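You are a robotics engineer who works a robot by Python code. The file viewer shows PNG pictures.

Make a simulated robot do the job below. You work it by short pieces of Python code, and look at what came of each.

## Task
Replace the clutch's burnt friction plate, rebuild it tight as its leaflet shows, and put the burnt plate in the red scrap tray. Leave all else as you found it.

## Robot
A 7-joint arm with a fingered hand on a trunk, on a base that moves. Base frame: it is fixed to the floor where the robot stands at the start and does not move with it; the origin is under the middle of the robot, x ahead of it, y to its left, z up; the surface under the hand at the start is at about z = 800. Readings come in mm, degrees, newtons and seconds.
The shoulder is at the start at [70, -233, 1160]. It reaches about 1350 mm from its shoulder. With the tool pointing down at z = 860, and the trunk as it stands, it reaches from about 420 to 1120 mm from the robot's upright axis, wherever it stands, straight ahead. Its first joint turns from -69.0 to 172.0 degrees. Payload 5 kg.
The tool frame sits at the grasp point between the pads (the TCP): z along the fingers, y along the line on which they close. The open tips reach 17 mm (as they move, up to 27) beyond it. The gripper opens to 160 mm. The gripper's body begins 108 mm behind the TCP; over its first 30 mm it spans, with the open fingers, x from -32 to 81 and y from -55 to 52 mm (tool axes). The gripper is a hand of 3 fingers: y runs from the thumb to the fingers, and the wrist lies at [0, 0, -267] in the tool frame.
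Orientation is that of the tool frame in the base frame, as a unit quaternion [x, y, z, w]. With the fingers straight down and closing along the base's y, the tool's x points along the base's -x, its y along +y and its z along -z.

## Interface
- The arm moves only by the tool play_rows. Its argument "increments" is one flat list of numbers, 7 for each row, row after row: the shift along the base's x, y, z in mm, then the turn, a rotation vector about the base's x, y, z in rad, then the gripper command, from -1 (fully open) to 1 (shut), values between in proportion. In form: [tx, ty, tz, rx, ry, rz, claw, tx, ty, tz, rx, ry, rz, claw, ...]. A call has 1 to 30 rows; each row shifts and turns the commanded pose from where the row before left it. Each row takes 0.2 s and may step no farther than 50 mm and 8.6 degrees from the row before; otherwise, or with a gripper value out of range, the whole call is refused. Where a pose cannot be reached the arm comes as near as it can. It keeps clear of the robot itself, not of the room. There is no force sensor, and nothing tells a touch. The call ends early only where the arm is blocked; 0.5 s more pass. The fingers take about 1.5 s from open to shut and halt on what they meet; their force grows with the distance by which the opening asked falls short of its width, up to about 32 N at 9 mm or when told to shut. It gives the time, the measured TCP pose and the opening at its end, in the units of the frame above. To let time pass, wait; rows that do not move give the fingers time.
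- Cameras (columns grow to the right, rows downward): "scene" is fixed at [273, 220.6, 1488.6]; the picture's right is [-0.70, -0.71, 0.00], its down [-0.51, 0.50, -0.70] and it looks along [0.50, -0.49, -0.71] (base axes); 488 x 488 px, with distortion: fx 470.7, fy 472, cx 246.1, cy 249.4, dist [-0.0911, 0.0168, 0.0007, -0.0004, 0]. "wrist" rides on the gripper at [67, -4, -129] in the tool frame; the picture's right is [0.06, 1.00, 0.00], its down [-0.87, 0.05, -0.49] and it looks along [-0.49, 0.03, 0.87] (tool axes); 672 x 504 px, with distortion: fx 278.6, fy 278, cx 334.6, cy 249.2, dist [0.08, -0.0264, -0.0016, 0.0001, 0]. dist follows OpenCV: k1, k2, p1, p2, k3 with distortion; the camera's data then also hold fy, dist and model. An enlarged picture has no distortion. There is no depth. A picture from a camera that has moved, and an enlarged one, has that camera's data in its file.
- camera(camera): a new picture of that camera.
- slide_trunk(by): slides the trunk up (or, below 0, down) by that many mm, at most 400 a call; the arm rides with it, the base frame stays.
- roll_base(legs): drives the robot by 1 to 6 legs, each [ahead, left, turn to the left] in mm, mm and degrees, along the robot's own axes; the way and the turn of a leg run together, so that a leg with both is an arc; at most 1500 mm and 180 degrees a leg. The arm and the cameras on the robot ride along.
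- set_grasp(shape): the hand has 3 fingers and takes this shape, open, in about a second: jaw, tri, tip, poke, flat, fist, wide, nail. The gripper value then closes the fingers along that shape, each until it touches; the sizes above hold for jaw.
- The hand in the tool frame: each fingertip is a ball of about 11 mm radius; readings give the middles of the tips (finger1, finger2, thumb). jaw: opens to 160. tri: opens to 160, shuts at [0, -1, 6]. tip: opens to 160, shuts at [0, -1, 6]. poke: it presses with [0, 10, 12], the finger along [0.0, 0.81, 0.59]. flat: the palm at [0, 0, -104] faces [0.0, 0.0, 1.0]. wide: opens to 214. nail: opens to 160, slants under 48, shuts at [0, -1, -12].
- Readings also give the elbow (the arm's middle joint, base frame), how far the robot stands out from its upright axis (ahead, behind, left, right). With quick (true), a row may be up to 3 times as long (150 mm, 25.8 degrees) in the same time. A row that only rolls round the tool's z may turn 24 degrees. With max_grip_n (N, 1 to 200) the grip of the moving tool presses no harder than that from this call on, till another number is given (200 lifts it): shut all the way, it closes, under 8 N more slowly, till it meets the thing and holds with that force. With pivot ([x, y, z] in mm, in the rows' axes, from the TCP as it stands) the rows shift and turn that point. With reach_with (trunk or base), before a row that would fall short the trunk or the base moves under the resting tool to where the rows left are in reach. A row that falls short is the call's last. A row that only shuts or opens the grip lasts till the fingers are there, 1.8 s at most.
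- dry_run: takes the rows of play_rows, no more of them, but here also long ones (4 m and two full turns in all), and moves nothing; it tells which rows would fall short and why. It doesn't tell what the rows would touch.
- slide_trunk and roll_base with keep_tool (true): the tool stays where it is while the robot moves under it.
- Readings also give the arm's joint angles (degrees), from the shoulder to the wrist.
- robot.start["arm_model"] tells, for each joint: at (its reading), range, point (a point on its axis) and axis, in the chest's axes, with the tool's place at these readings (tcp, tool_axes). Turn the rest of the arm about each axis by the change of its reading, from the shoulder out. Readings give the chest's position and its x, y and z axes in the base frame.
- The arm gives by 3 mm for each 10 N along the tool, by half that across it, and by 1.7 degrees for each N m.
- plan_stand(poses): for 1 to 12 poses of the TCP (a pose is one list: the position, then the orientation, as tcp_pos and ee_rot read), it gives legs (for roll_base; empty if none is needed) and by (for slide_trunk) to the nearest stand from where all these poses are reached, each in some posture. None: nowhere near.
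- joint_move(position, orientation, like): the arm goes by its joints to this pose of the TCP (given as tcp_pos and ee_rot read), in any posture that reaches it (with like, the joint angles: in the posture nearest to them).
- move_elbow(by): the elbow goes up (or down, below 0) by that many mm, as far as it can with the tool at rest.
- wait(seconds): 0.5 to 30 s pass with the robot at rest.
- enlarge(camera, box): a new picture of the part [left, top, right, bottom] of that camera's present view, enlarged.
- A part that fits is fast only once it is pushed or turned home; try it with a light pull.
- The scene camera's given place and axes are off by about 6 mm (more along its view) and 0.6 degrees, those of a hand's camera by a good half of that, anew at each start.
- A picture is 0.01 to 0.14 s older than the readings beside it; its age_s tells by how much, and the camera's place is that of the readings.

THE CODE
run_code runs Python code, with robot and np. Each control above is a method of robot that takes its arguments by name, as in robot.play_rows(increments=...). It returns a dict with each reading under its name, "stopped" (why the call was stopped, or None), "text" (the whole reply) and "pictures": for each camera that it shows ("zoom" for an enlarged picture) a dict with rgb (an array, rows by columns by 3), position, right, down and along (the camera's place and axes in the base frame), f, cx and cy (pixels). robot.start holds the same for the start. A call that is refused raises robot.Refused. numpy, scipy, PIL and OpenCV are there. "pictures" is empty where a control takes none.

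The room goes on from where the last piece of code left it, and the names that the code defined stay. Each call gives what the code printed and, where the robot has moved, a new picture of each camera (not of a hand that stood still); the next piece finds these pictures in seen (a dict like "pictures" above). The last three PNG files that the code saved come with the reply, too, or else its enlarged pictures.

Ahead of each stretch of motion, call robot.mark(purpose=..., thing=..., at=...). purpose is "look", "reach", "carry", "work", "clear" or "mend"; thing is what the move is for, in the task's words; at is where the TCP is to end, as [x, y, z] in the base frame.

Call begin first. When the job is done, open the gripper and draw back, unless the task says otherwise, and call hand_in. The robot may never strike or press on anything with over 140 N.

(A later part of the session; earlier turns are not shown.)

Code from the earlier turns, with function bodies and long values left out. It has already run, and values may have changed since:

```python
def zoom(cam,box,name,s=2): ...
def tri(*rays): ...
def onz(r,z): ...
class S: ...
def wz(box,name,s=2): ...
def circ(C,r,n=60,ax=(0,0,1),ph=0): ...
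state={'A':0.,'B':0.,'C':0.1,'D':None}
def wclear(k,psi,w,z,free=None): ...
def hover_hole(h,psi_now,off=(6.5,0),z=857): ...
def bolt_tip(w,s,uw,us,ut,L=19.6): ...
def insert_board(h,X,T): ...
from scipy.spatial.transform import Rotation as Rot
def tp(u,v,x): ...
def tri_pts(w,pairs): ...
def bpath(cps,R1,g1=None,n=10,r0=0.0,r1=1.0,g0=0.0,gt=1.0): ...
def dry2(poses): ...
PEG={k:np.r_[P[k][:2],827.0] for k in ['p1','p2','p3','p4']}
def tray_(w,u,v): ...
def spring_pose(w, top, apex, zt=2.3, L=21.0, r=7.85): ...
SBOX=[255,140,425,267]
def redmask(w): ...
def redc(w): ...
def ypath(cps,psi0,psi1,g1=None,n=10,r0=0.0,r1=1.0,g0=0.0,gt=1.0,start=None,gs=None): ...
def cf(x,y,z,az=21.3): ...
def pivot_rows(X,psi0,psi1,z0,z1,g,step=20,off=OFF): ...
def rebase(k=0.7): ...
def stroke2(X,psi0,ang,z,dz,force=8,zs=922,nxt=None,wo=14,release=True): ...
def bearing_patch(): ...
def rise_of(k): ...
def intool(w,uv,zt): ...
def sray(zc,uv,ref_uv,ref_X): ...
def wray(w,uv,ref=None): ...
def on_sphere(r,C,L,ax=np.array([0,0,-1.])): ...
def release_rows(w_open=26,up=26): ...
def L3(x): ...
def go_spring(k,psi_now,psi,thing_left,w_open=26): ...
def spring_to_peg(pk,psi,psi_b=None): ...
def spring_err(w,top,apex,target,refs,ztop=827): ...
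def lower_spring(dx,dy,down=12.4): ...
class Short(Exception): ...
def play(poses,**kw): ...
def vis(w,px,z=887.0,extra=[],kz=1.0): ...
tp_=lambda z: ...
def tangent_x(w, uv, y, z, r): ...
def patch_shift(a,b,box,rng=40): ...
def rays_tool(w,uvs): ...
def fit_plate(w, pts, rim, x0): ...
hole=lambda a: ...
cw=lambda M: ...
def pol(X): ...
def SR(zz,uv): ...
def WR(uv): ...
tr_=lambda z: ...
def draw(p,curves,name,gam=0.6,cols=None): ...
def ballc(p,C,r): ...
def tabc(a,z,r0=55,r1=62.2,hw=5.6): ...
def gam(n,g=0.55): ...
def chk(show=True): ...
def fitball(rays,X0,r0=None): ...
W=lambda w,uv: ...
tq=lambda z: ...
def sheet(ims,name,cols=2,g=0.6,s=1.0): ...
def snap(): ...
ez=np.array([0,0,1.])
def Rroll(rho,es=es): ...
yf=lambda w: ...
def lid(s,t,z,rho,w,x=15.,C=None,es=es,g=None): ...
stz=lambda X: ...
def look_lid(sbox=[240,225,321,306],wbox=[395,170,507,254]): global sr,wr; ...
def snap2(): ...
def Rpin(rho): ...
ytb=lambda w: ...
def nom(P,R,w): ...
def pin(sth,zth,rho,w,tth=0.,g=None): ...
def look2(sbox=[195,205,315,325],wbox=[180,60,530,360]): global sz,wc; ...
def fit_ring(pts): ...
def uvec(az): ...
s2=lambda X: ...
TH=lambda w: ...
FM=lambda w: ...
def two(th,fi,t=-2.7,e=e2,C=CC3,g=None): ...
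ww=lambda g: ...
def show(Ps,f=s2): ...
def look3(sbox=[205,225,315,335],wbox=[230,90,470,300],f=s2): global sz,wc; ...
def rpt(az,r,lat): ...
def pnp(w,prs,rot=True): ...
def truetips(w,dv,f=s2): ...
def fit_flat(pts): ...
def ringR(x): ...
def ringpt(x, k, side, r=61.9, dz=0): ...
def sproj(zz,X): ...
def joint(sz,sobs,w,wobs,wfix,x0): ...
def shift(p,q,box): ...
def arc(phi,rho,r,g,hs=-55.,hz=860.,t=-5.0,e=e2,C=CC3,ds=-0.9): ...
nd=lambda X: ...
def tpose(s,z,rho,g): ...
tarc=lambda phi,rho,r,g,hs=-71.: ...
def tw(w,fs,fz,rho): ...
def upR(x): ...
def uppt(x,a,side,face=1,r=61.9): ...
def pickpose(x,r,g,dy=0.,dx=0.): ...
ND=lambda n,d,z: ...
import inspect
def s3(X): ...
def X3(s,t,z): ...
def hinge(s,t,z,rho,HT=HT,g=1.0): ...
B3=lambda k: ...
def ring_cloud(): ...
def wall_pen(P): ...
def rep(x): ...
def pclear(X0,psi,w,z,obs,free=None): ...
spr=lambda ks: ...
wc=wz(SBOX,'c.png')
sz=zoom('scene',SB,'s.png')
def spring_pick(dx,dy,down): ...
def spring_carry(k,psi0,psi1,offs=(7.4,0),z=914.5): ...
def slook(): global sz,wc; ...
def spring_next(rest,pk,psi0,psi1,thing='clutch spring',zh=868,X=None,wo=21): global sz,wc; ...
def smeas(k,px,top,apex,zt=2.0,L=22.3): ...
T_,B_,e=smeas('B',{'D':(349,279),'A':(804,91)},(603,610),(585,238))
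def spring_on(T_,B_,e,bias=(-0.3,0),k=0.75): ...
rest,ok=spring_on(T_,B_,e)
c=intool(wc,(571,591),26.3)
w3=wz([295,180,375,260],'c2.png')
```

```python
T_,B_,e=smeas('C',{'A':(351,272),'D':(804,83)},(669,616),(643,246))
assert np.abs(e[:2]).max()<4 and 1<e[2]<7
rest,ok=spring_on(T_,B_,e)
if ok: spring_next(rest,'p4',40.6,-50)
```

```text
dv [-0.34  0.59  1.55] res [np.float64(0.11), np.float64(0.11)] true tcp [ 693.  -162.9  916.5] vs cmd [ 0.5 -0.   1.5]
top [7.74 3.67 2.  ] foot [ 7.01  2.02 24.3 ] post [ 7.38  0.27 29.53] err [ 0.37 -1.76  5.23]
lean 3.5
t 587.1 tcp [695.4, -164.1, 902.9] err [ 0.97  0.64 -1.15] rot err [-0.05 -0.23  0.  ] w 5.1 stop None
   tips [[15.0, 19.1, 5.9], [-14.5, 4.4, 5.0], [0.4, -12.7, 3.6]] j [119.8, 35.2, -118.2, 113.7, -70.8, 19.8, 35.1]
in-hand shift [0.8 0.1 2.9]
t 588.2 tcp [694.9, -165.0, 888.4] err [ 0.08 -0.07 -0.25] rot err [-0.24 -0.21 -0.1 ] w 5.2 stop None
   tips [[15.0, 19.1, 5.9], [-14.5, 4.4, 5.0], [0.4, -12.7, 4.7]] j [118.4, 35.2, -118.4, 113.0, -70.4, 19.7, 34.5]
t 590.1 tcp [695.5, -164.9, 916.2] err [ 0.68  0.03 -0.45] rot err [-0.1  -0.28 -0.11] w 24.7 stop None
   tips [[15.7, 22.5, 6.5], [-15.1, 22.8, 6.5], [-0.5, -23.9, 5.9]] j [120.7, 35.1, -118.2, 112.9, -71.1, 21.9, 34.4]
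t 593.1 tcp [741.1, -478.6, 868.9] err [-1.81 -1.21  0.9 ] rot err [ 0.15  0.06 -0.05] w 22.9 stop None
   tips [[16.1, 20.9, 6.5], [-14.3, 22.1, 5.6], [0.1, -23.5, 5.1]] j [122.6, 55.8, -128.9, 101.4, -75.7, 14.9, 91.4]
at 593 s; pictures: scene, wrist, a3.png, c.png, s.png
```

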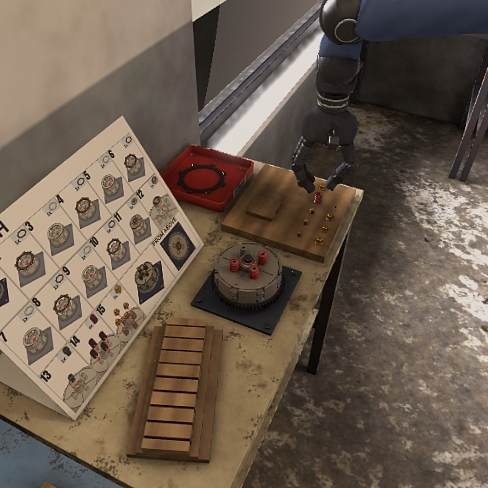

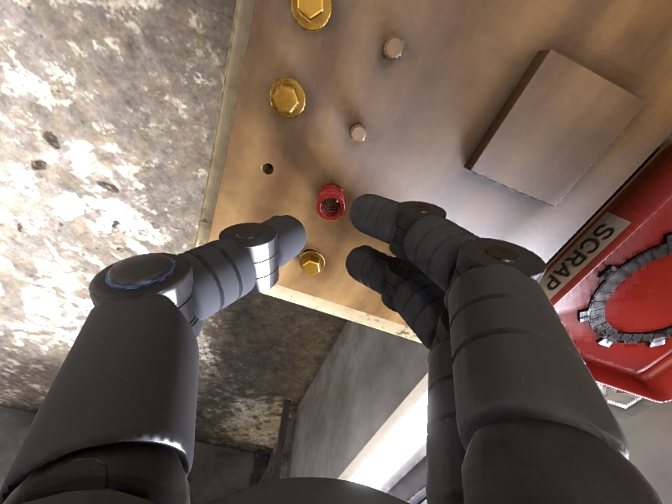

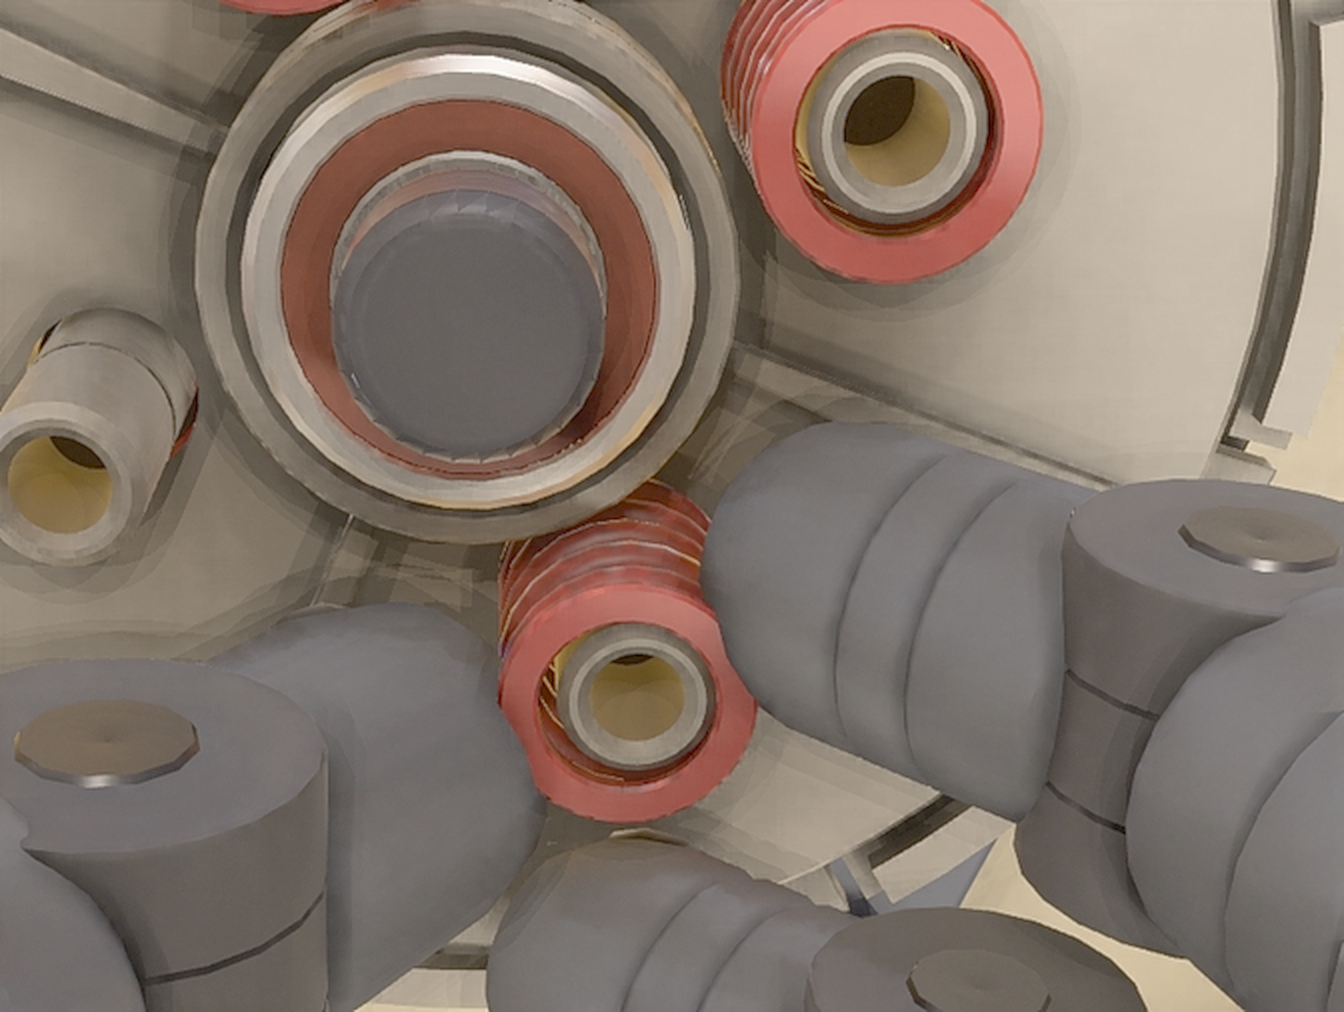

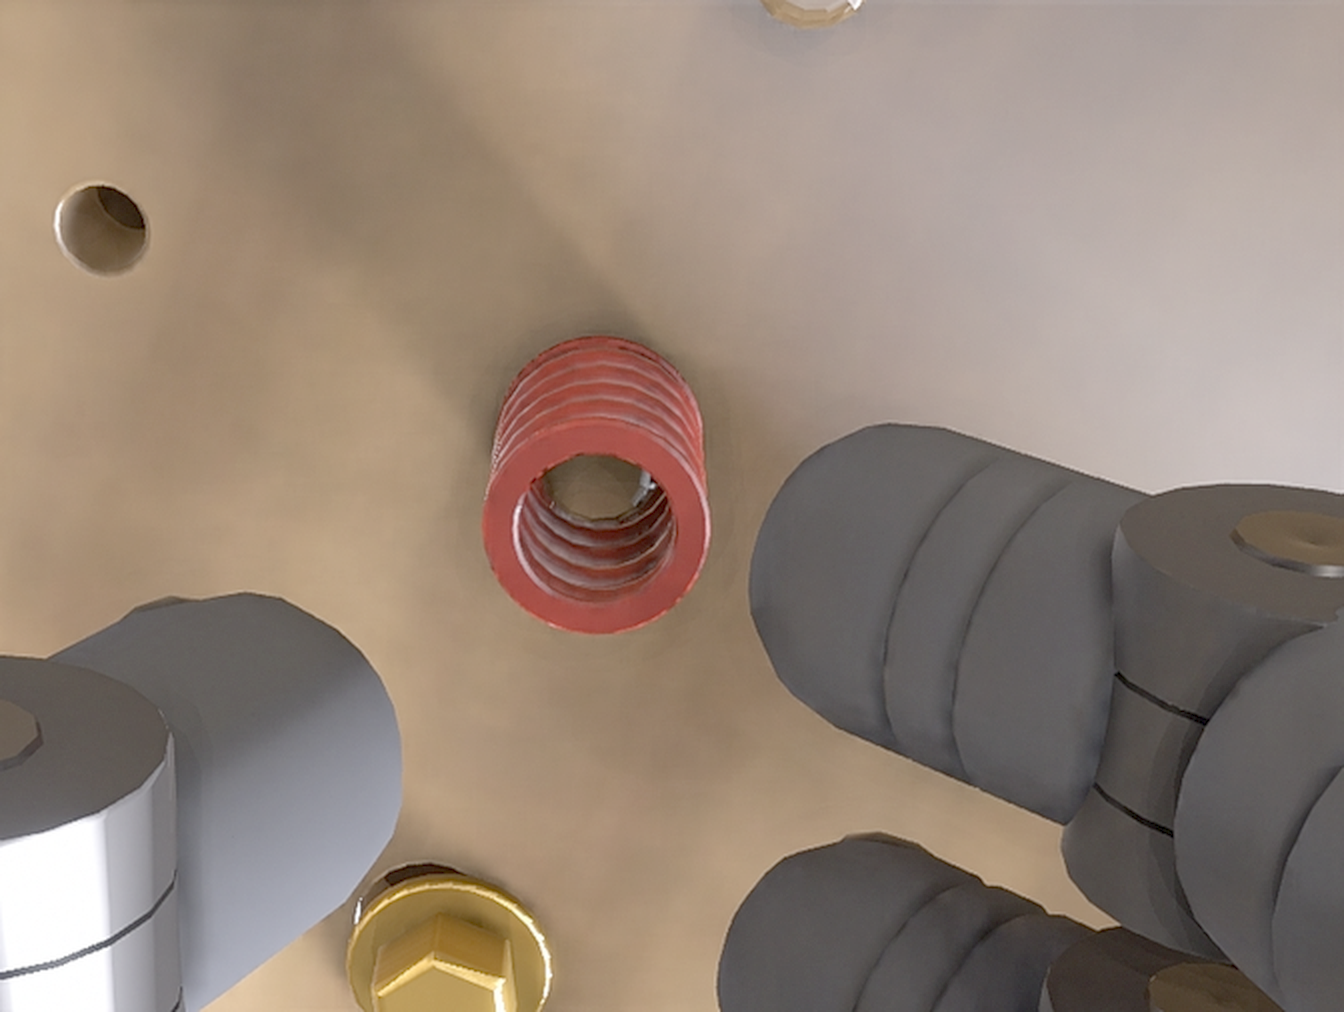

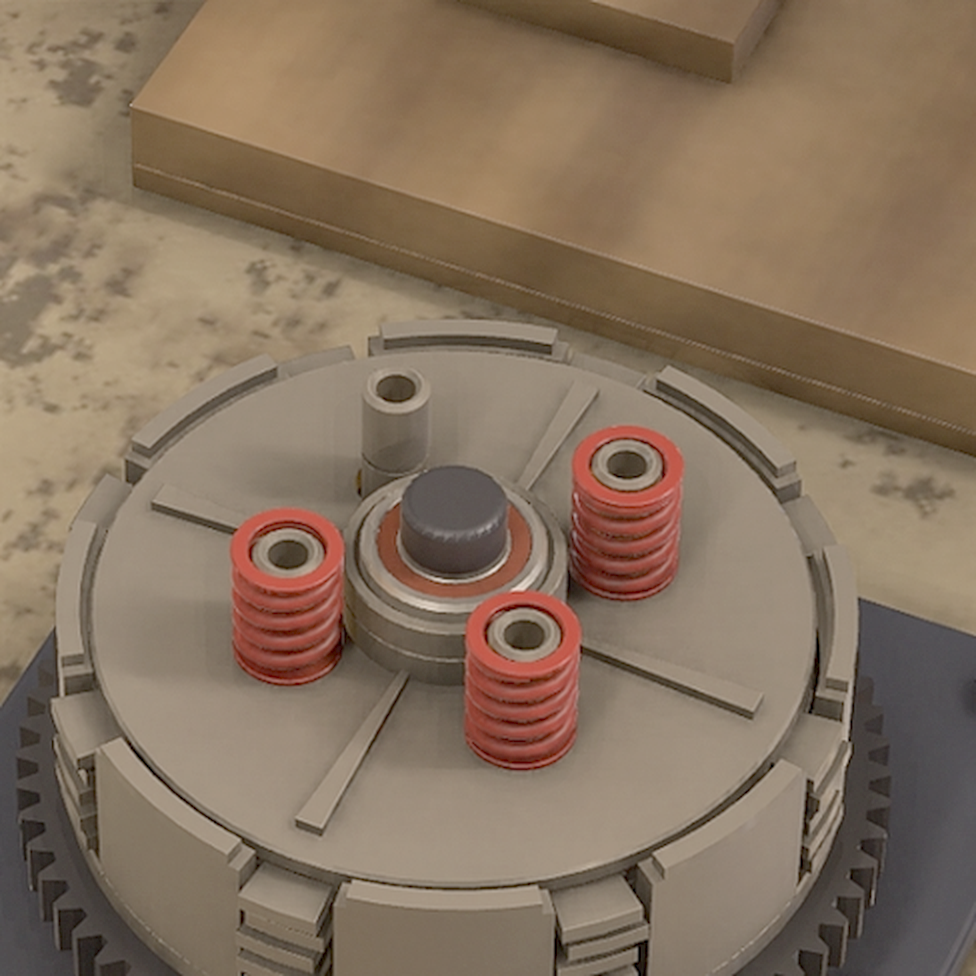

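```python
c=intool(wc,(597,528),26.3); print(c, np.linalg.norm(intool(wc,(483,525),26.3)-intool(wc,(712,531),26.3)))
spring_pick(c[0]-7.7,c[1]-1.0,25)
assert 4<S.last['width']<22
spring_carry('A',-50,-49.4,offs=(7.0,0.7),z=915); slook(); w3=wz([295,180,375,260],'c2.png'); gam('c2.png')
```

```text
[10.17  0.95 26.3 ] 16.76662600988111
t 595.1 tcp [741.9, -476.0, 843.8] err [ 0.61 -0.46  0.8 ] rot err [ 0.15  0.06 -0.05] w 8.9 stop None
   tips [[15.5, 16.1, 5.4], [-14.5, 10.5, 5.6], [-0.6, -18.8, 4.8]] j [120.5, 55.9, -128.7, 101.7, -74.2, 13.3, 92.1]
width 8.9
[(np.float64(284.0), 822), (np.float64(284.0), 830), (np.float64(284.0), 844), (np.float64(281.0), 857), (np.float64(268.0), 874), (np.float64(240.0), 890), (np.float64(198.0), 904), (np.float64(150.0), 912), (np.float64(103.0), 915), (np.float64(65.0), 914), (np.float64(41.0), 910), (np.float64(30.0), 904), (np.float64(27.0), 897), (np.float64(26.0), 892)]
t 599.0 tcp [704.9, -208.5, 915.3] err [0.01 0.38 0.3 ] rot err [ 0.15  0.06 -0.14] w 6.0 stop None
   tips [[14.0, 14.2, 6.0], [-15.2, 4.9, 3.9], [0.2, -15.5, 5.5]] j [122.7, 38.1, -121.1, 113.8, -71.0, 18.9, 121.6]
at 599 s; pictures: scene, wrist, c.png, s.png, c2.png
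```

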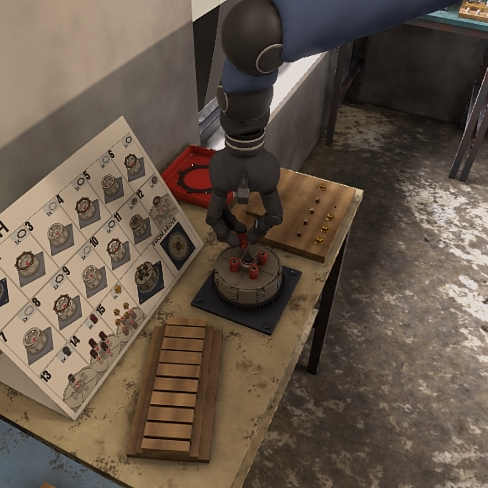

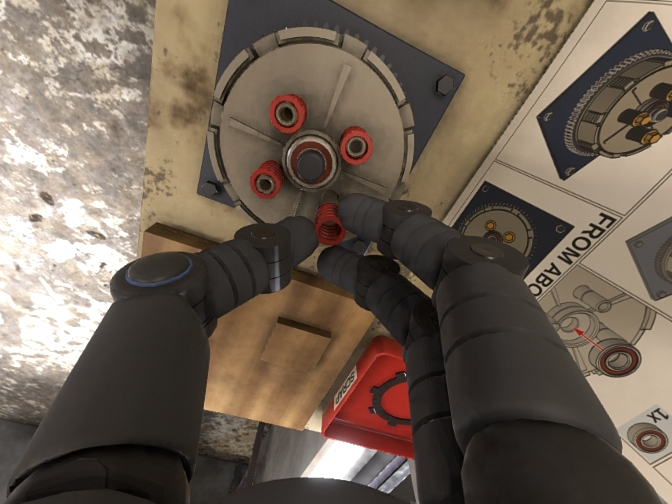

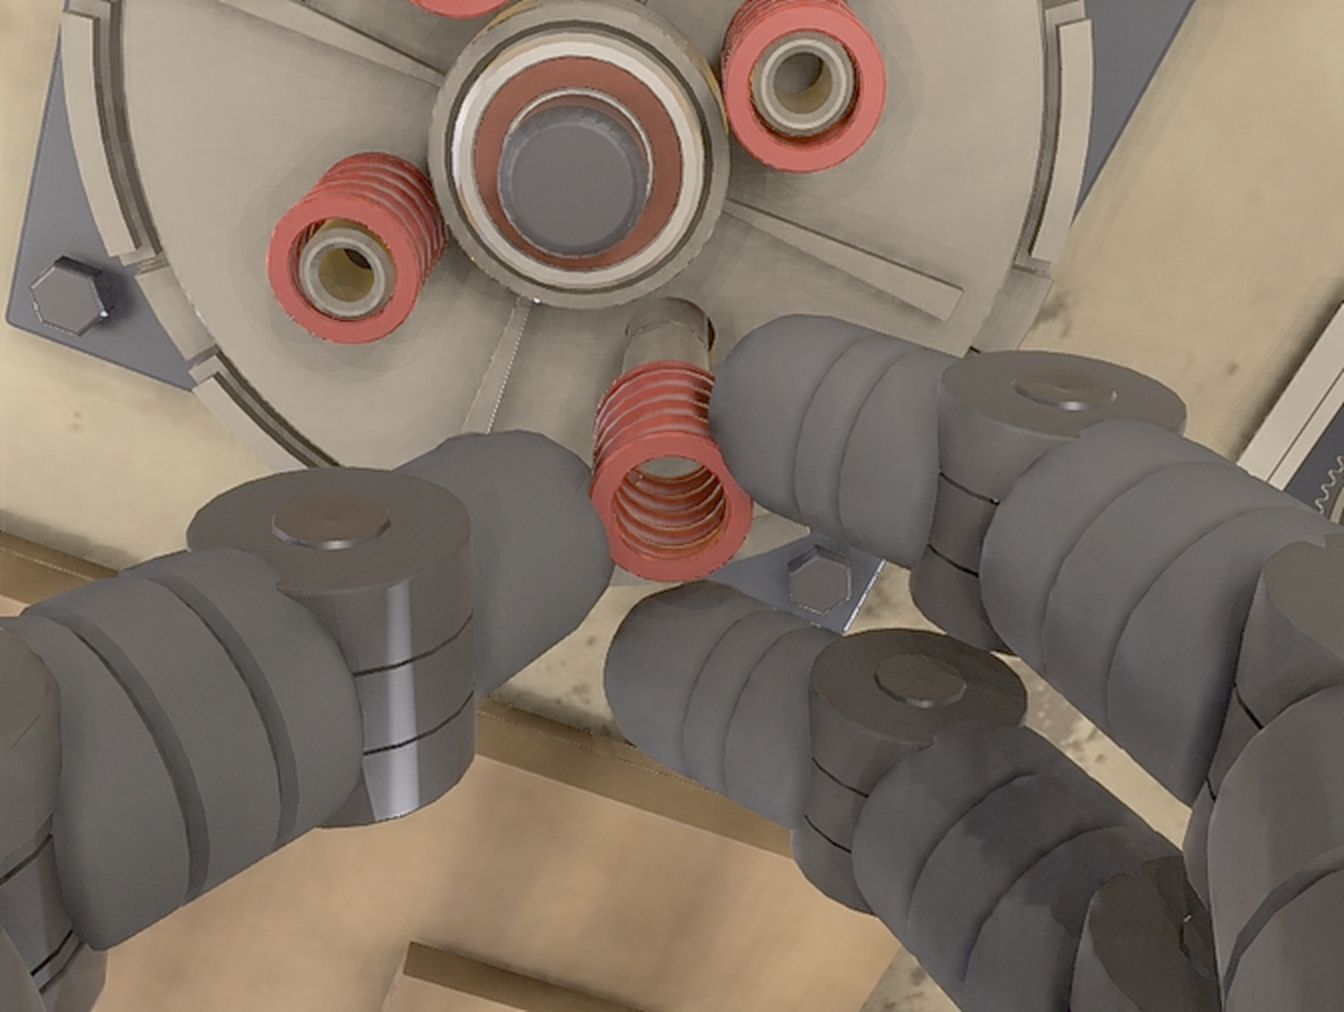

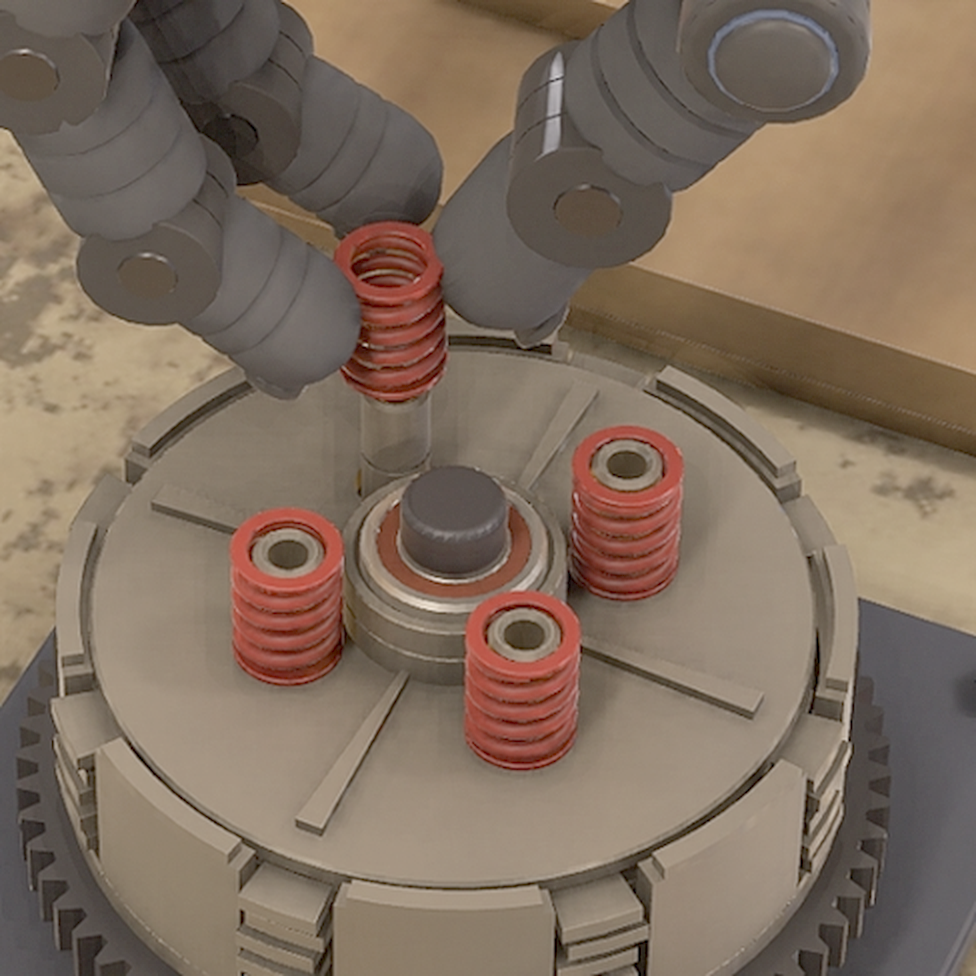

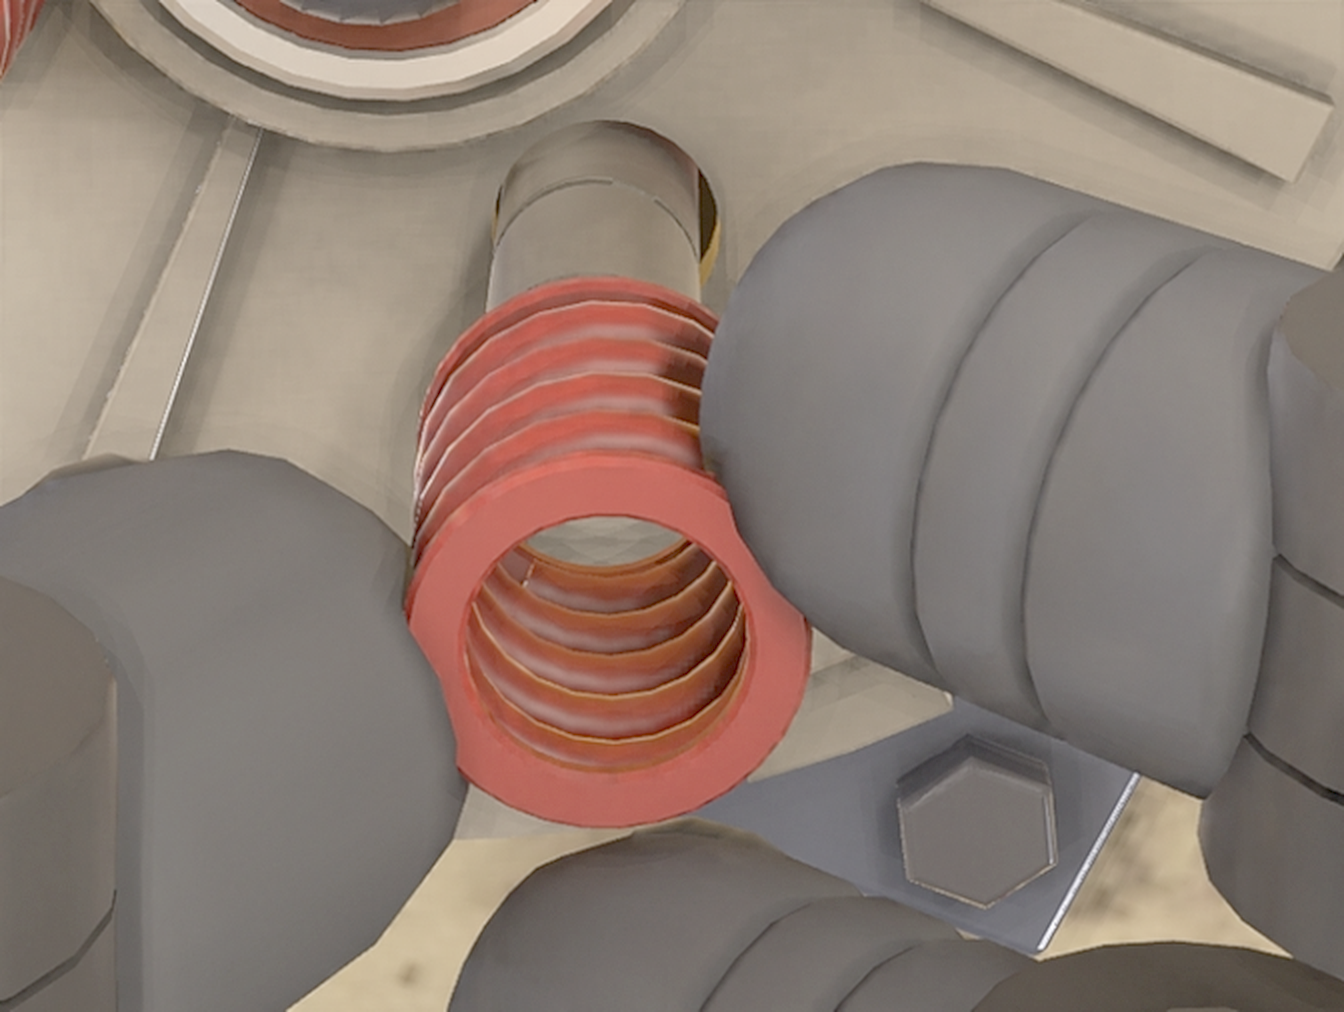

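```python
t=vis(wc,{'B':(345,273),'C':(803,85)}); dv=t-wc['tcp']
o,d=W(w3,(606,643)); X,res=tri((o+dv,d),SR(sz,(388,256))); print('top',res,'tool',wc['Rt'].inv().apply(X-t))
T_,B_,e=smeas('A',{'B':(345,273),'C':(803,85)},(606,643),(606,277))
import linecache
fn=stroke2.__code__.co_filename; print(fn, spring_on.__code__.co_filename)
ks=[k for k in linecache.cache if k[:5]==fn[:5]]; print(len(ks),ks[:5],ks[-3:])
```

```text
dv [0.26 0.75 0.09] res [np.float64(0.14), np.float64(0.14)] true tcp [ 705.8 -208.8  914.4] vs cmd [ 0.9  0.1 -0.6]
top [0.06, 0.06] tool [6.81 1.13 1.08]
dv [0.26 0.75 0.09] res [np.float64(0.14), np.float64(0.14)] true tcp [ 705.8 -208.8  914.4] vs cmd [ 0.9  0.1 -0.6]
top [6.38 1.2  2.  ] foot [ 5.46  0.45 24.3 ] post [ 7.45 -0.09 27.42] err [ 1.99 -0.54  3.12]
code114 code251
111 ['code1', 'code10', 'code11', 'code12', 'code13'] ['code197', 'code198', 'code199']
at 599 s; pictures: none, as the robot has not moved
```

```python
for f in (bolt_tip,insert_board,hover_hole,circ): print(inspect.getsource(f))
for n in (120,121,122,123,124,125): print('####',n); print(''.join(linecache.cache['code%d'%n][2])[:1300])
zb=zoom('scene',[300,210,345,255],'b.png'); gam('b.png')
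zb2=zoom('scene',[300,170,345,215],'b2.png'); gam('b2.png')
```

```text
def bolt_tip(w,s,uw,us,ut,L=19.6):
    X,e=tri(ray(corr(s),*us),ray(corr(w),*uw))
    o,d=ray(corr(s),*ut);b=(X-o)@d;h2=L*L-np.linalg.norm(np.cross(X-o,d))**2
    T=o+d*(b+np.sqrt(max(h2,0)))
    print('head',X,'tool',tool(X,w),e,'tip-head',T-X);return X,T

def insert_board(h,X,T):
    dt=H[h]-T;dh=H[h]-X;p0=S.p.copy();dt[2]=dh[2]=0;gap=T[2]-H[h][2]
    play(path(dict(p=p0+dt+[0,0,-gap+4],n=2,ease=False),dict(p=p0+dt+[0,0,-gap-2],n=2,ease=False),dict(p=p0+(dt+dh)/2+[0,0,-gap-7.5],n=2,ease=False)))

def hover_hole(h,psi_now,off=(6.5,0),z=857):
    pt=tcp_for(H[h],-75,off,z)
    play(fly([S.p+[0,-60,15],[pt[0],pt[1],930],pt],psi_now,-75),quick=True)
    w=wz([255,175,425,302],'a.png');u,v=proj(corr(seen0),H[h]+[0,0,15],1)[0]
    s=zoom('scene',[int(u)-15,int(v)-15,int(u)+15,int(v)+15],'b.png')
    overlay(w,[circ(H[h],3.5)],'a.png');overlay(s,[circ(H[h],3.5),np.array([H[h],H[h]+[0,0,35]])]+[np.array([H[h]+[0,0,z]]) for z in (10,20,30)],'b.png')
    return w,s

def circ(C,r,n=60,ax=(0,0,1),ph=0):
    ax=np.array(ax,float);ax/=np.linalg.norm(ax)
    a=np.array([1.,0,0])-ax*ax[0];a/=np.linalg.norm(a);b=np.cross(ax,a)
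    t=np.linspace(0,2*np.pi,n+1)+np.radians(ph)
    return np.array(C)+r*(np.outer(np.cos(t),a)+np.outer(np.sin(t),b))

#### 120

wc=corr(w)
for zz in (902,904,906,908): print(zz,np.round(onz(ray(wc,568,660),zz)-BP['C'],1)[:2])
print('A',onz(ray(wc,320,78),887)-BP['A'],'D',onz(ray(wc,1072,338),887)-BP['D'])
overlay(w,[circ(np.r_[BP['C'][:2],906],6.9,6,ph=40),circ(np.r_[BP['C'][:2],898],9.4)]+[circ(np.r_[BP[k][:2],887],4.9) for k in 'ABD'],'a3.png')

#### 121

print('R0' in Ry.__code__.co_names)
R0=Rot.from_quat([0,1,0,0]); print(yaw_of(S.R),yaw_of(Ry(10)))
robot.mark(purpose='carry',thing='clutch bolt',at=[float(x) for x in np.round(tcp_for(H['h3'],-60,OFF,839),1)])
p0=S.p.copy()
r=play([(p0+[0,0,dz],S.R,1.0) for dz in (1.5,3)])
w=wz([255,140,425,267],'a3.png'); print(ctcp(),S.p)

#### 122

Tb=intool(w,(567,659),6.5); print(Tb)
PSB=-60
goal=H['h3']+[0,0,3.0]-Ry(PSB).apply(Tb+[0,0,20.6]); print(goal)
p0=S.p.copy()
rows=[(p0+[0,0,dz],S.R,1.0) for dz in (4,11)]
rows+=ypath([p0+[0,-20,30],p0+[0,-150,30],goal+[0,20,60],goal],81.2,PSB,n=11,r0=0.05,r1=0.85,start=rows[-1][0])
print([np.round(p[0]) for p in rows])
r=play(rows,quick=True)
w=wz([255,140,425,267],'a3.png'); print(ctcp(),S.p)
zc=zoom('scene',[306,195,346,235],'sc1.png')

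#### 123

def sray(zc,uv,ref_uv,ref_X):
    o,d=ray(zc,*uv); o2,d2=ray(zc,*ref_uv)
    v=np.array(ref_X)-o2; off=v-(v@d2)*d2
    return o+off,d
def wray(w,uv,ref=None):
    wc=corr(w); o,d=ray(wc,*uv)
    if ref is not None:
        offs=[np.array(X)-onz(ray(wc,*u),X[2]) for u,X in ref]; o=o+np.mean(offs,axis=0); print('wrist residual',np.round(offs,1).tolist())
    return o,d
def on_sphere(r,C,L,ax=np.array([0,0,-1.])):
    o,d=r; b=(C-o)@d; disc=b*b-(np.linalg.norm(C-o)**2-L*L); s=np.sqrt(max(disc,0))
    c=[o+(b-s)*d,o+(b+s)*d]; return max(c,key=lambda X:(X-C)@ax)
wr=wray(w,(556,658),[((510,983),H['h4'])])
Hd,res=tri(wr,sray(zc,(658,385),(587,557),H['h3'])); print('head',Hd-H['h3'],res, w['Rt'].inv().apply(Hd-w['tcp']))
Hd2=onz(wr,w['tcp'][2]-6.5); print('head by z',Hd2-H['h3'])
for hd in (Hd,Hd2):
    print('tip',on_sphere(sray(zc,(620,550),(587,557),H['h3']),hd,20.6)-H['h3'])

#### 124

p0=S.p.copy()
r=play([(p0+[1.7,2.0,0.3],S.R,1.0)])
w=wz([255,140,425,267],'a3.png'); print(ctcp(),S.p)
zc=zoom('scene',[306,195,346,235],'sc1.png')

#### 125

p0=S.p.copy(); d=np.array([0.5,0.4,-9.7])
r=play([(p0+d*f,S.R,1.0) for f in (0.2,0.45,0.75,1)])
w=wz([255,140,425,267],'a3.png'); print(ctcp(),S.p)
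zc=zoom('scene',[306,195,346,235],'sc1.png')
at 599 s; pictures: b.png, b2.png
```

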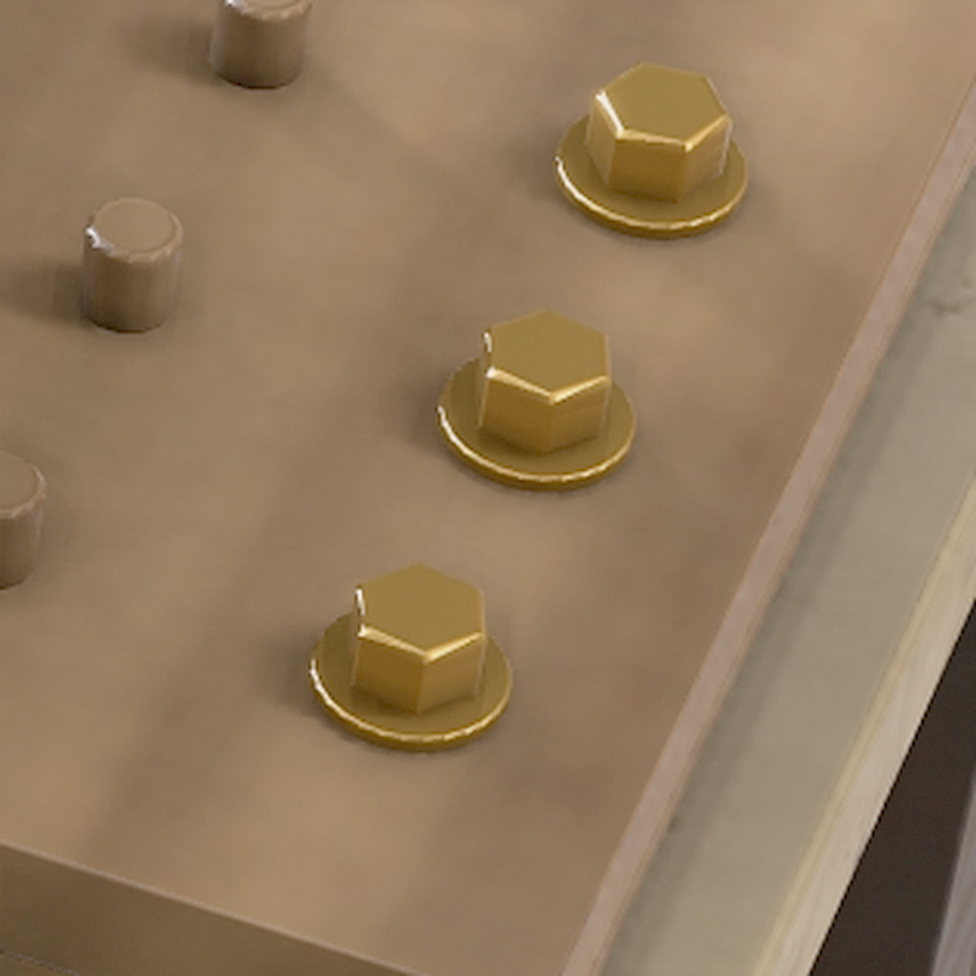

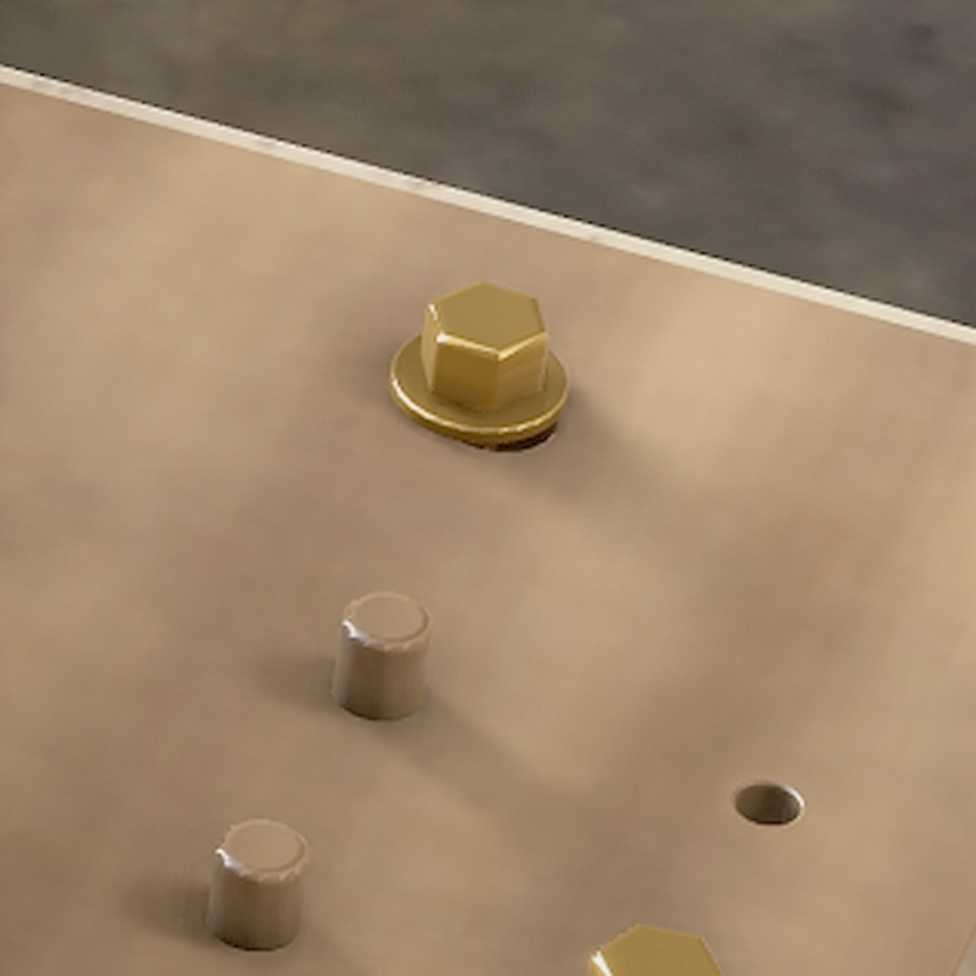

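```python
def hexfit(rays_,z):
    P=np.array([onz(r,z) for r in rays_]); c=P.mean(0); a=np.arctan2(P[:,1]-c[1],P[:,0]-c[0])
    return c,np.degrees(np.angle(np.exp(6j*a).mean()))/6%60,np.linalg.norm(P-c,axis=1).mean()
HX={'h1':(zb,[(419,563),(482,586),(485,634),(425,659),(359,634),(356,588)]),'h2':(zb,[(545,310),(606,331),(612,378),(553,401),(488,378),(484,332)]),'h3':(zb,[(643,62),(706,73),(730,117),(687,149),(621,138),(593,93)]),'hb':(zb2,[(481,281),(536,298),(548,336),(500,358),(440,342),(426,302)])}
BO={}
for k,(zz,uv) in HX.items():
    c,a,r=hexfit([SR(zz,u) for u in uv],827.0); BO[k]=(c,a); print(k,np.round(c,1),round(a,1),round(r,2))
pegs=[(PEG[k],4.2,817,827) for k in PEG]
def bo(ks_): return [(BO[k][0],9.5,817,819.6) for k in ks_]+[(BO[k][0],7,817,827.6) for k in ks_]
for k,oth in (('h1',['h2','h3']),('h2',['h3']),('h3',[]),('hb',[])):
    a=BO[k][1]+30.6
    print(k,{round(a+60*j):pclear(BO[k][0],a+60*j,17,837,pegs+bo(oth)) for j in range(-3,4)})
state.update(A=None,B=None,C=None,D=None)
def sweep(k,w,z,free=None): 
    out={}
    for ps in range(-80,261,20):
        d=wclear(k,ps,w,z,free)
        if d: out[ps]=min(d.items(),key=lambda t:t[1])
    return out
for z in (905,906,907,908): print(z,'closed',sweep('A',8.6,z,4.5))
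state.update(A=0.,C=0.)
for z in (905,906,907,908,909,910): print(z,'closed D',sweep('D',8.6,z,4.5))
state.update(A=None,C=None)
```

```text
h1 [ 654.2 -373.4  827. ] 14.1 6.68
h2 [ 668.3 -409.9  827. ] 14.2 6.72
h3 [ 683.4 -446.8  827. ] 29.5 6.8
hb [ 761.7 -516.5  827. ] 19.3 6.78
h1 {-135: 0.2, -75: 5.1, -15: 0.3, 45: 8.4, 105: 5.0, 165: 3.2, 225: 0.2}
h2 {-135: 1.1, -75: 5.1, -15: 0.3, 45: 8.5, 105: 5.2, 165: 3.9, 225: 1.1}
h3 {-120: 11.8, -60: 8.7, 0: 4.6, 60: 9.8, 120: 8.5, 180: 23.7, 240: 11.8}
hb {-130: 18.3, -70: 36.4, -10: 12.5, 50: 8.3, 110: 16.4, 170: 13.9, 230: 18.3}
905 closed {20: ('f1n', -0.8), 40: ('f1n', -0.7), 60: ('f1n', 0.5), 80: ('f2n', 0.3), 100: ('f2n', 0.2), 140: ('f2n', -1.7), 160: ('f2n', 0.1), 180: ('f2n', -1.2), 200: ('thn', 0.0), 220: ('thn', -0.9), 240: ('thn', -0.9), 260: ('thn', 0.8)}
906 closed {20: ('f1n', 0.0), 40: ('f1n', -0.3), 100: ('f2n', 0.2), 140: ('f2n', -0.7), 160: ('f2n', 0.1), 180: ('f2n', -0.4), 200: ('thn', 0.5), 220: ('thn', 0.1), 240: ('thn', 0.1), 260: ('thn', 0.9)}
907 closed {20: ('f1n', 0.7), 40: ('f1n', 0.5), 100: ('f2n', 0.2), 140: ('f2n', 0.3), 160: ('f2n', 0.4), 180: ('f2n', -0.0)}
908 closed {100: ('f2n', 0.2), 180: ('f2n', -0.0)}
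905 closed D {-80: ('f2n', -0.2), -40: ('f2n', -1.7), -20: ('f2n', -0.0), 0: ('f2', -0.4), 20: ('f2', -0.2), 40: ('thn', -0.9), 60: ('thn', -0.9), 80: ('thn', -0.4), 200: ('f1n', -0.8), 220: ('f1n', -0.9), 240: ('f1n', 0.5), 260: ('f2n', 0.3)}
906 closed D {-80: ('f2n', -0.2), -40: ('f2n', -0.7), -20: ('f2n', -0.0), 0: ('f2n', -0.4), 20: ('f2', -0.0), 40: ('thn', 0.1), 60: ('thn', 0.1), 80: ('thn', -0.3), 200: ('f1n', 0.0), 220: ('f1n', -0.3)}
907 closed D {-80: ('f2n', -0.2), -40: ('f2n', 0.3), -20: ('f2n', 0.4), 0: ('f2n', -0.4), 20: ('f2', 0.2), 80: ('thn', 0.1), 200: ('f1n', 0.7), 220: ('f1n', 0.4)}
908 closed D {-80: ('f2n', -0.0), 0: ('f2n', -0.4), 20: ('f2', 0.6), 80: ('thn', 0.8)}
909 closed D {-80: ('f2n', 0.2), 0: ('f2n', -0.4), 80: ('thn', 0.8)}
910 closed D {0: ('f2n', -0.1)}
at 599 s; pictures: none, as the robot has not moved
```

```python
T_=np.array([6.8,1.15,1.1]); B_=np.array([5.8,0.45,23.4]); e=np.array([7.45,-0.09,27.42])-B_
rest,ok=spring_on(T_,B_,e,bias=(-0.2,0))
if ok: spring_next(rest,None,-49.4,-75.3,thing='clutch bolt',zh=856,X=BO['h1'][0],wo=17)
```

```text
lean 2.3
t 600.2 tcp [703.4, -209.9, 905.1] err [-0.2  -1.1  -0.23] rot err [ 0.1   0.05 -0.04] w 6.0 stop None
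   tips [[14.0, 14.2, 6.0], [-15.2, 4.9, 3.9], [0.2, -15.5, 5.5]] j [121.8, 39.2, -120.8, 114.2, -70.0, 18.5, 121.4]
in-hand shift [-0.3  0.7 -8.2]
t 601.3 tcp [703.7, -209.2, 891.5] err [ 0.07 -0.12  1.55] rot err [ 0.17  0.01 -0.04] w 6.3 stop None
   tips [[14.0, 14.2, 6.0], [-15.2, 4.9, 3.9], [0.2, -15.5, 5.5]] j [120.8, 39.6, -121.5, 114.2, -68.4, 17.6, 121.2]
t 603.2 tcp [705.2, -210.7, 918.3] err [ 1.57 -1.62  0.35] rot err [ 0.01 -0.05 -0.14] w 24.5 stop None
   tips [[15.5, 23.0, 5.5], [-15.5, 23.5, 6.5], [0.1, -23.9, 5.3]] j [122.4, 39.8, -120.4, 114.0, -70.1, 19.5, 120.8]
t 605.6 tcp [657.1, -381.2, 856.5] err [ 0.91 -0.29  0.5 ] rot err [0.   0.   0.25] w 19.1 stop None
   tips [[15.2, 18.6, 6.0], [-15.0, 19.4, 5.6], [0.0, -21.0, 4.7]] j [123.5, 55.7, -127.3, 118.0, -73.9, 11.6, 133.3]
at 606 s; pictures: scene, wrist, a3.png, c.png, s.png
```

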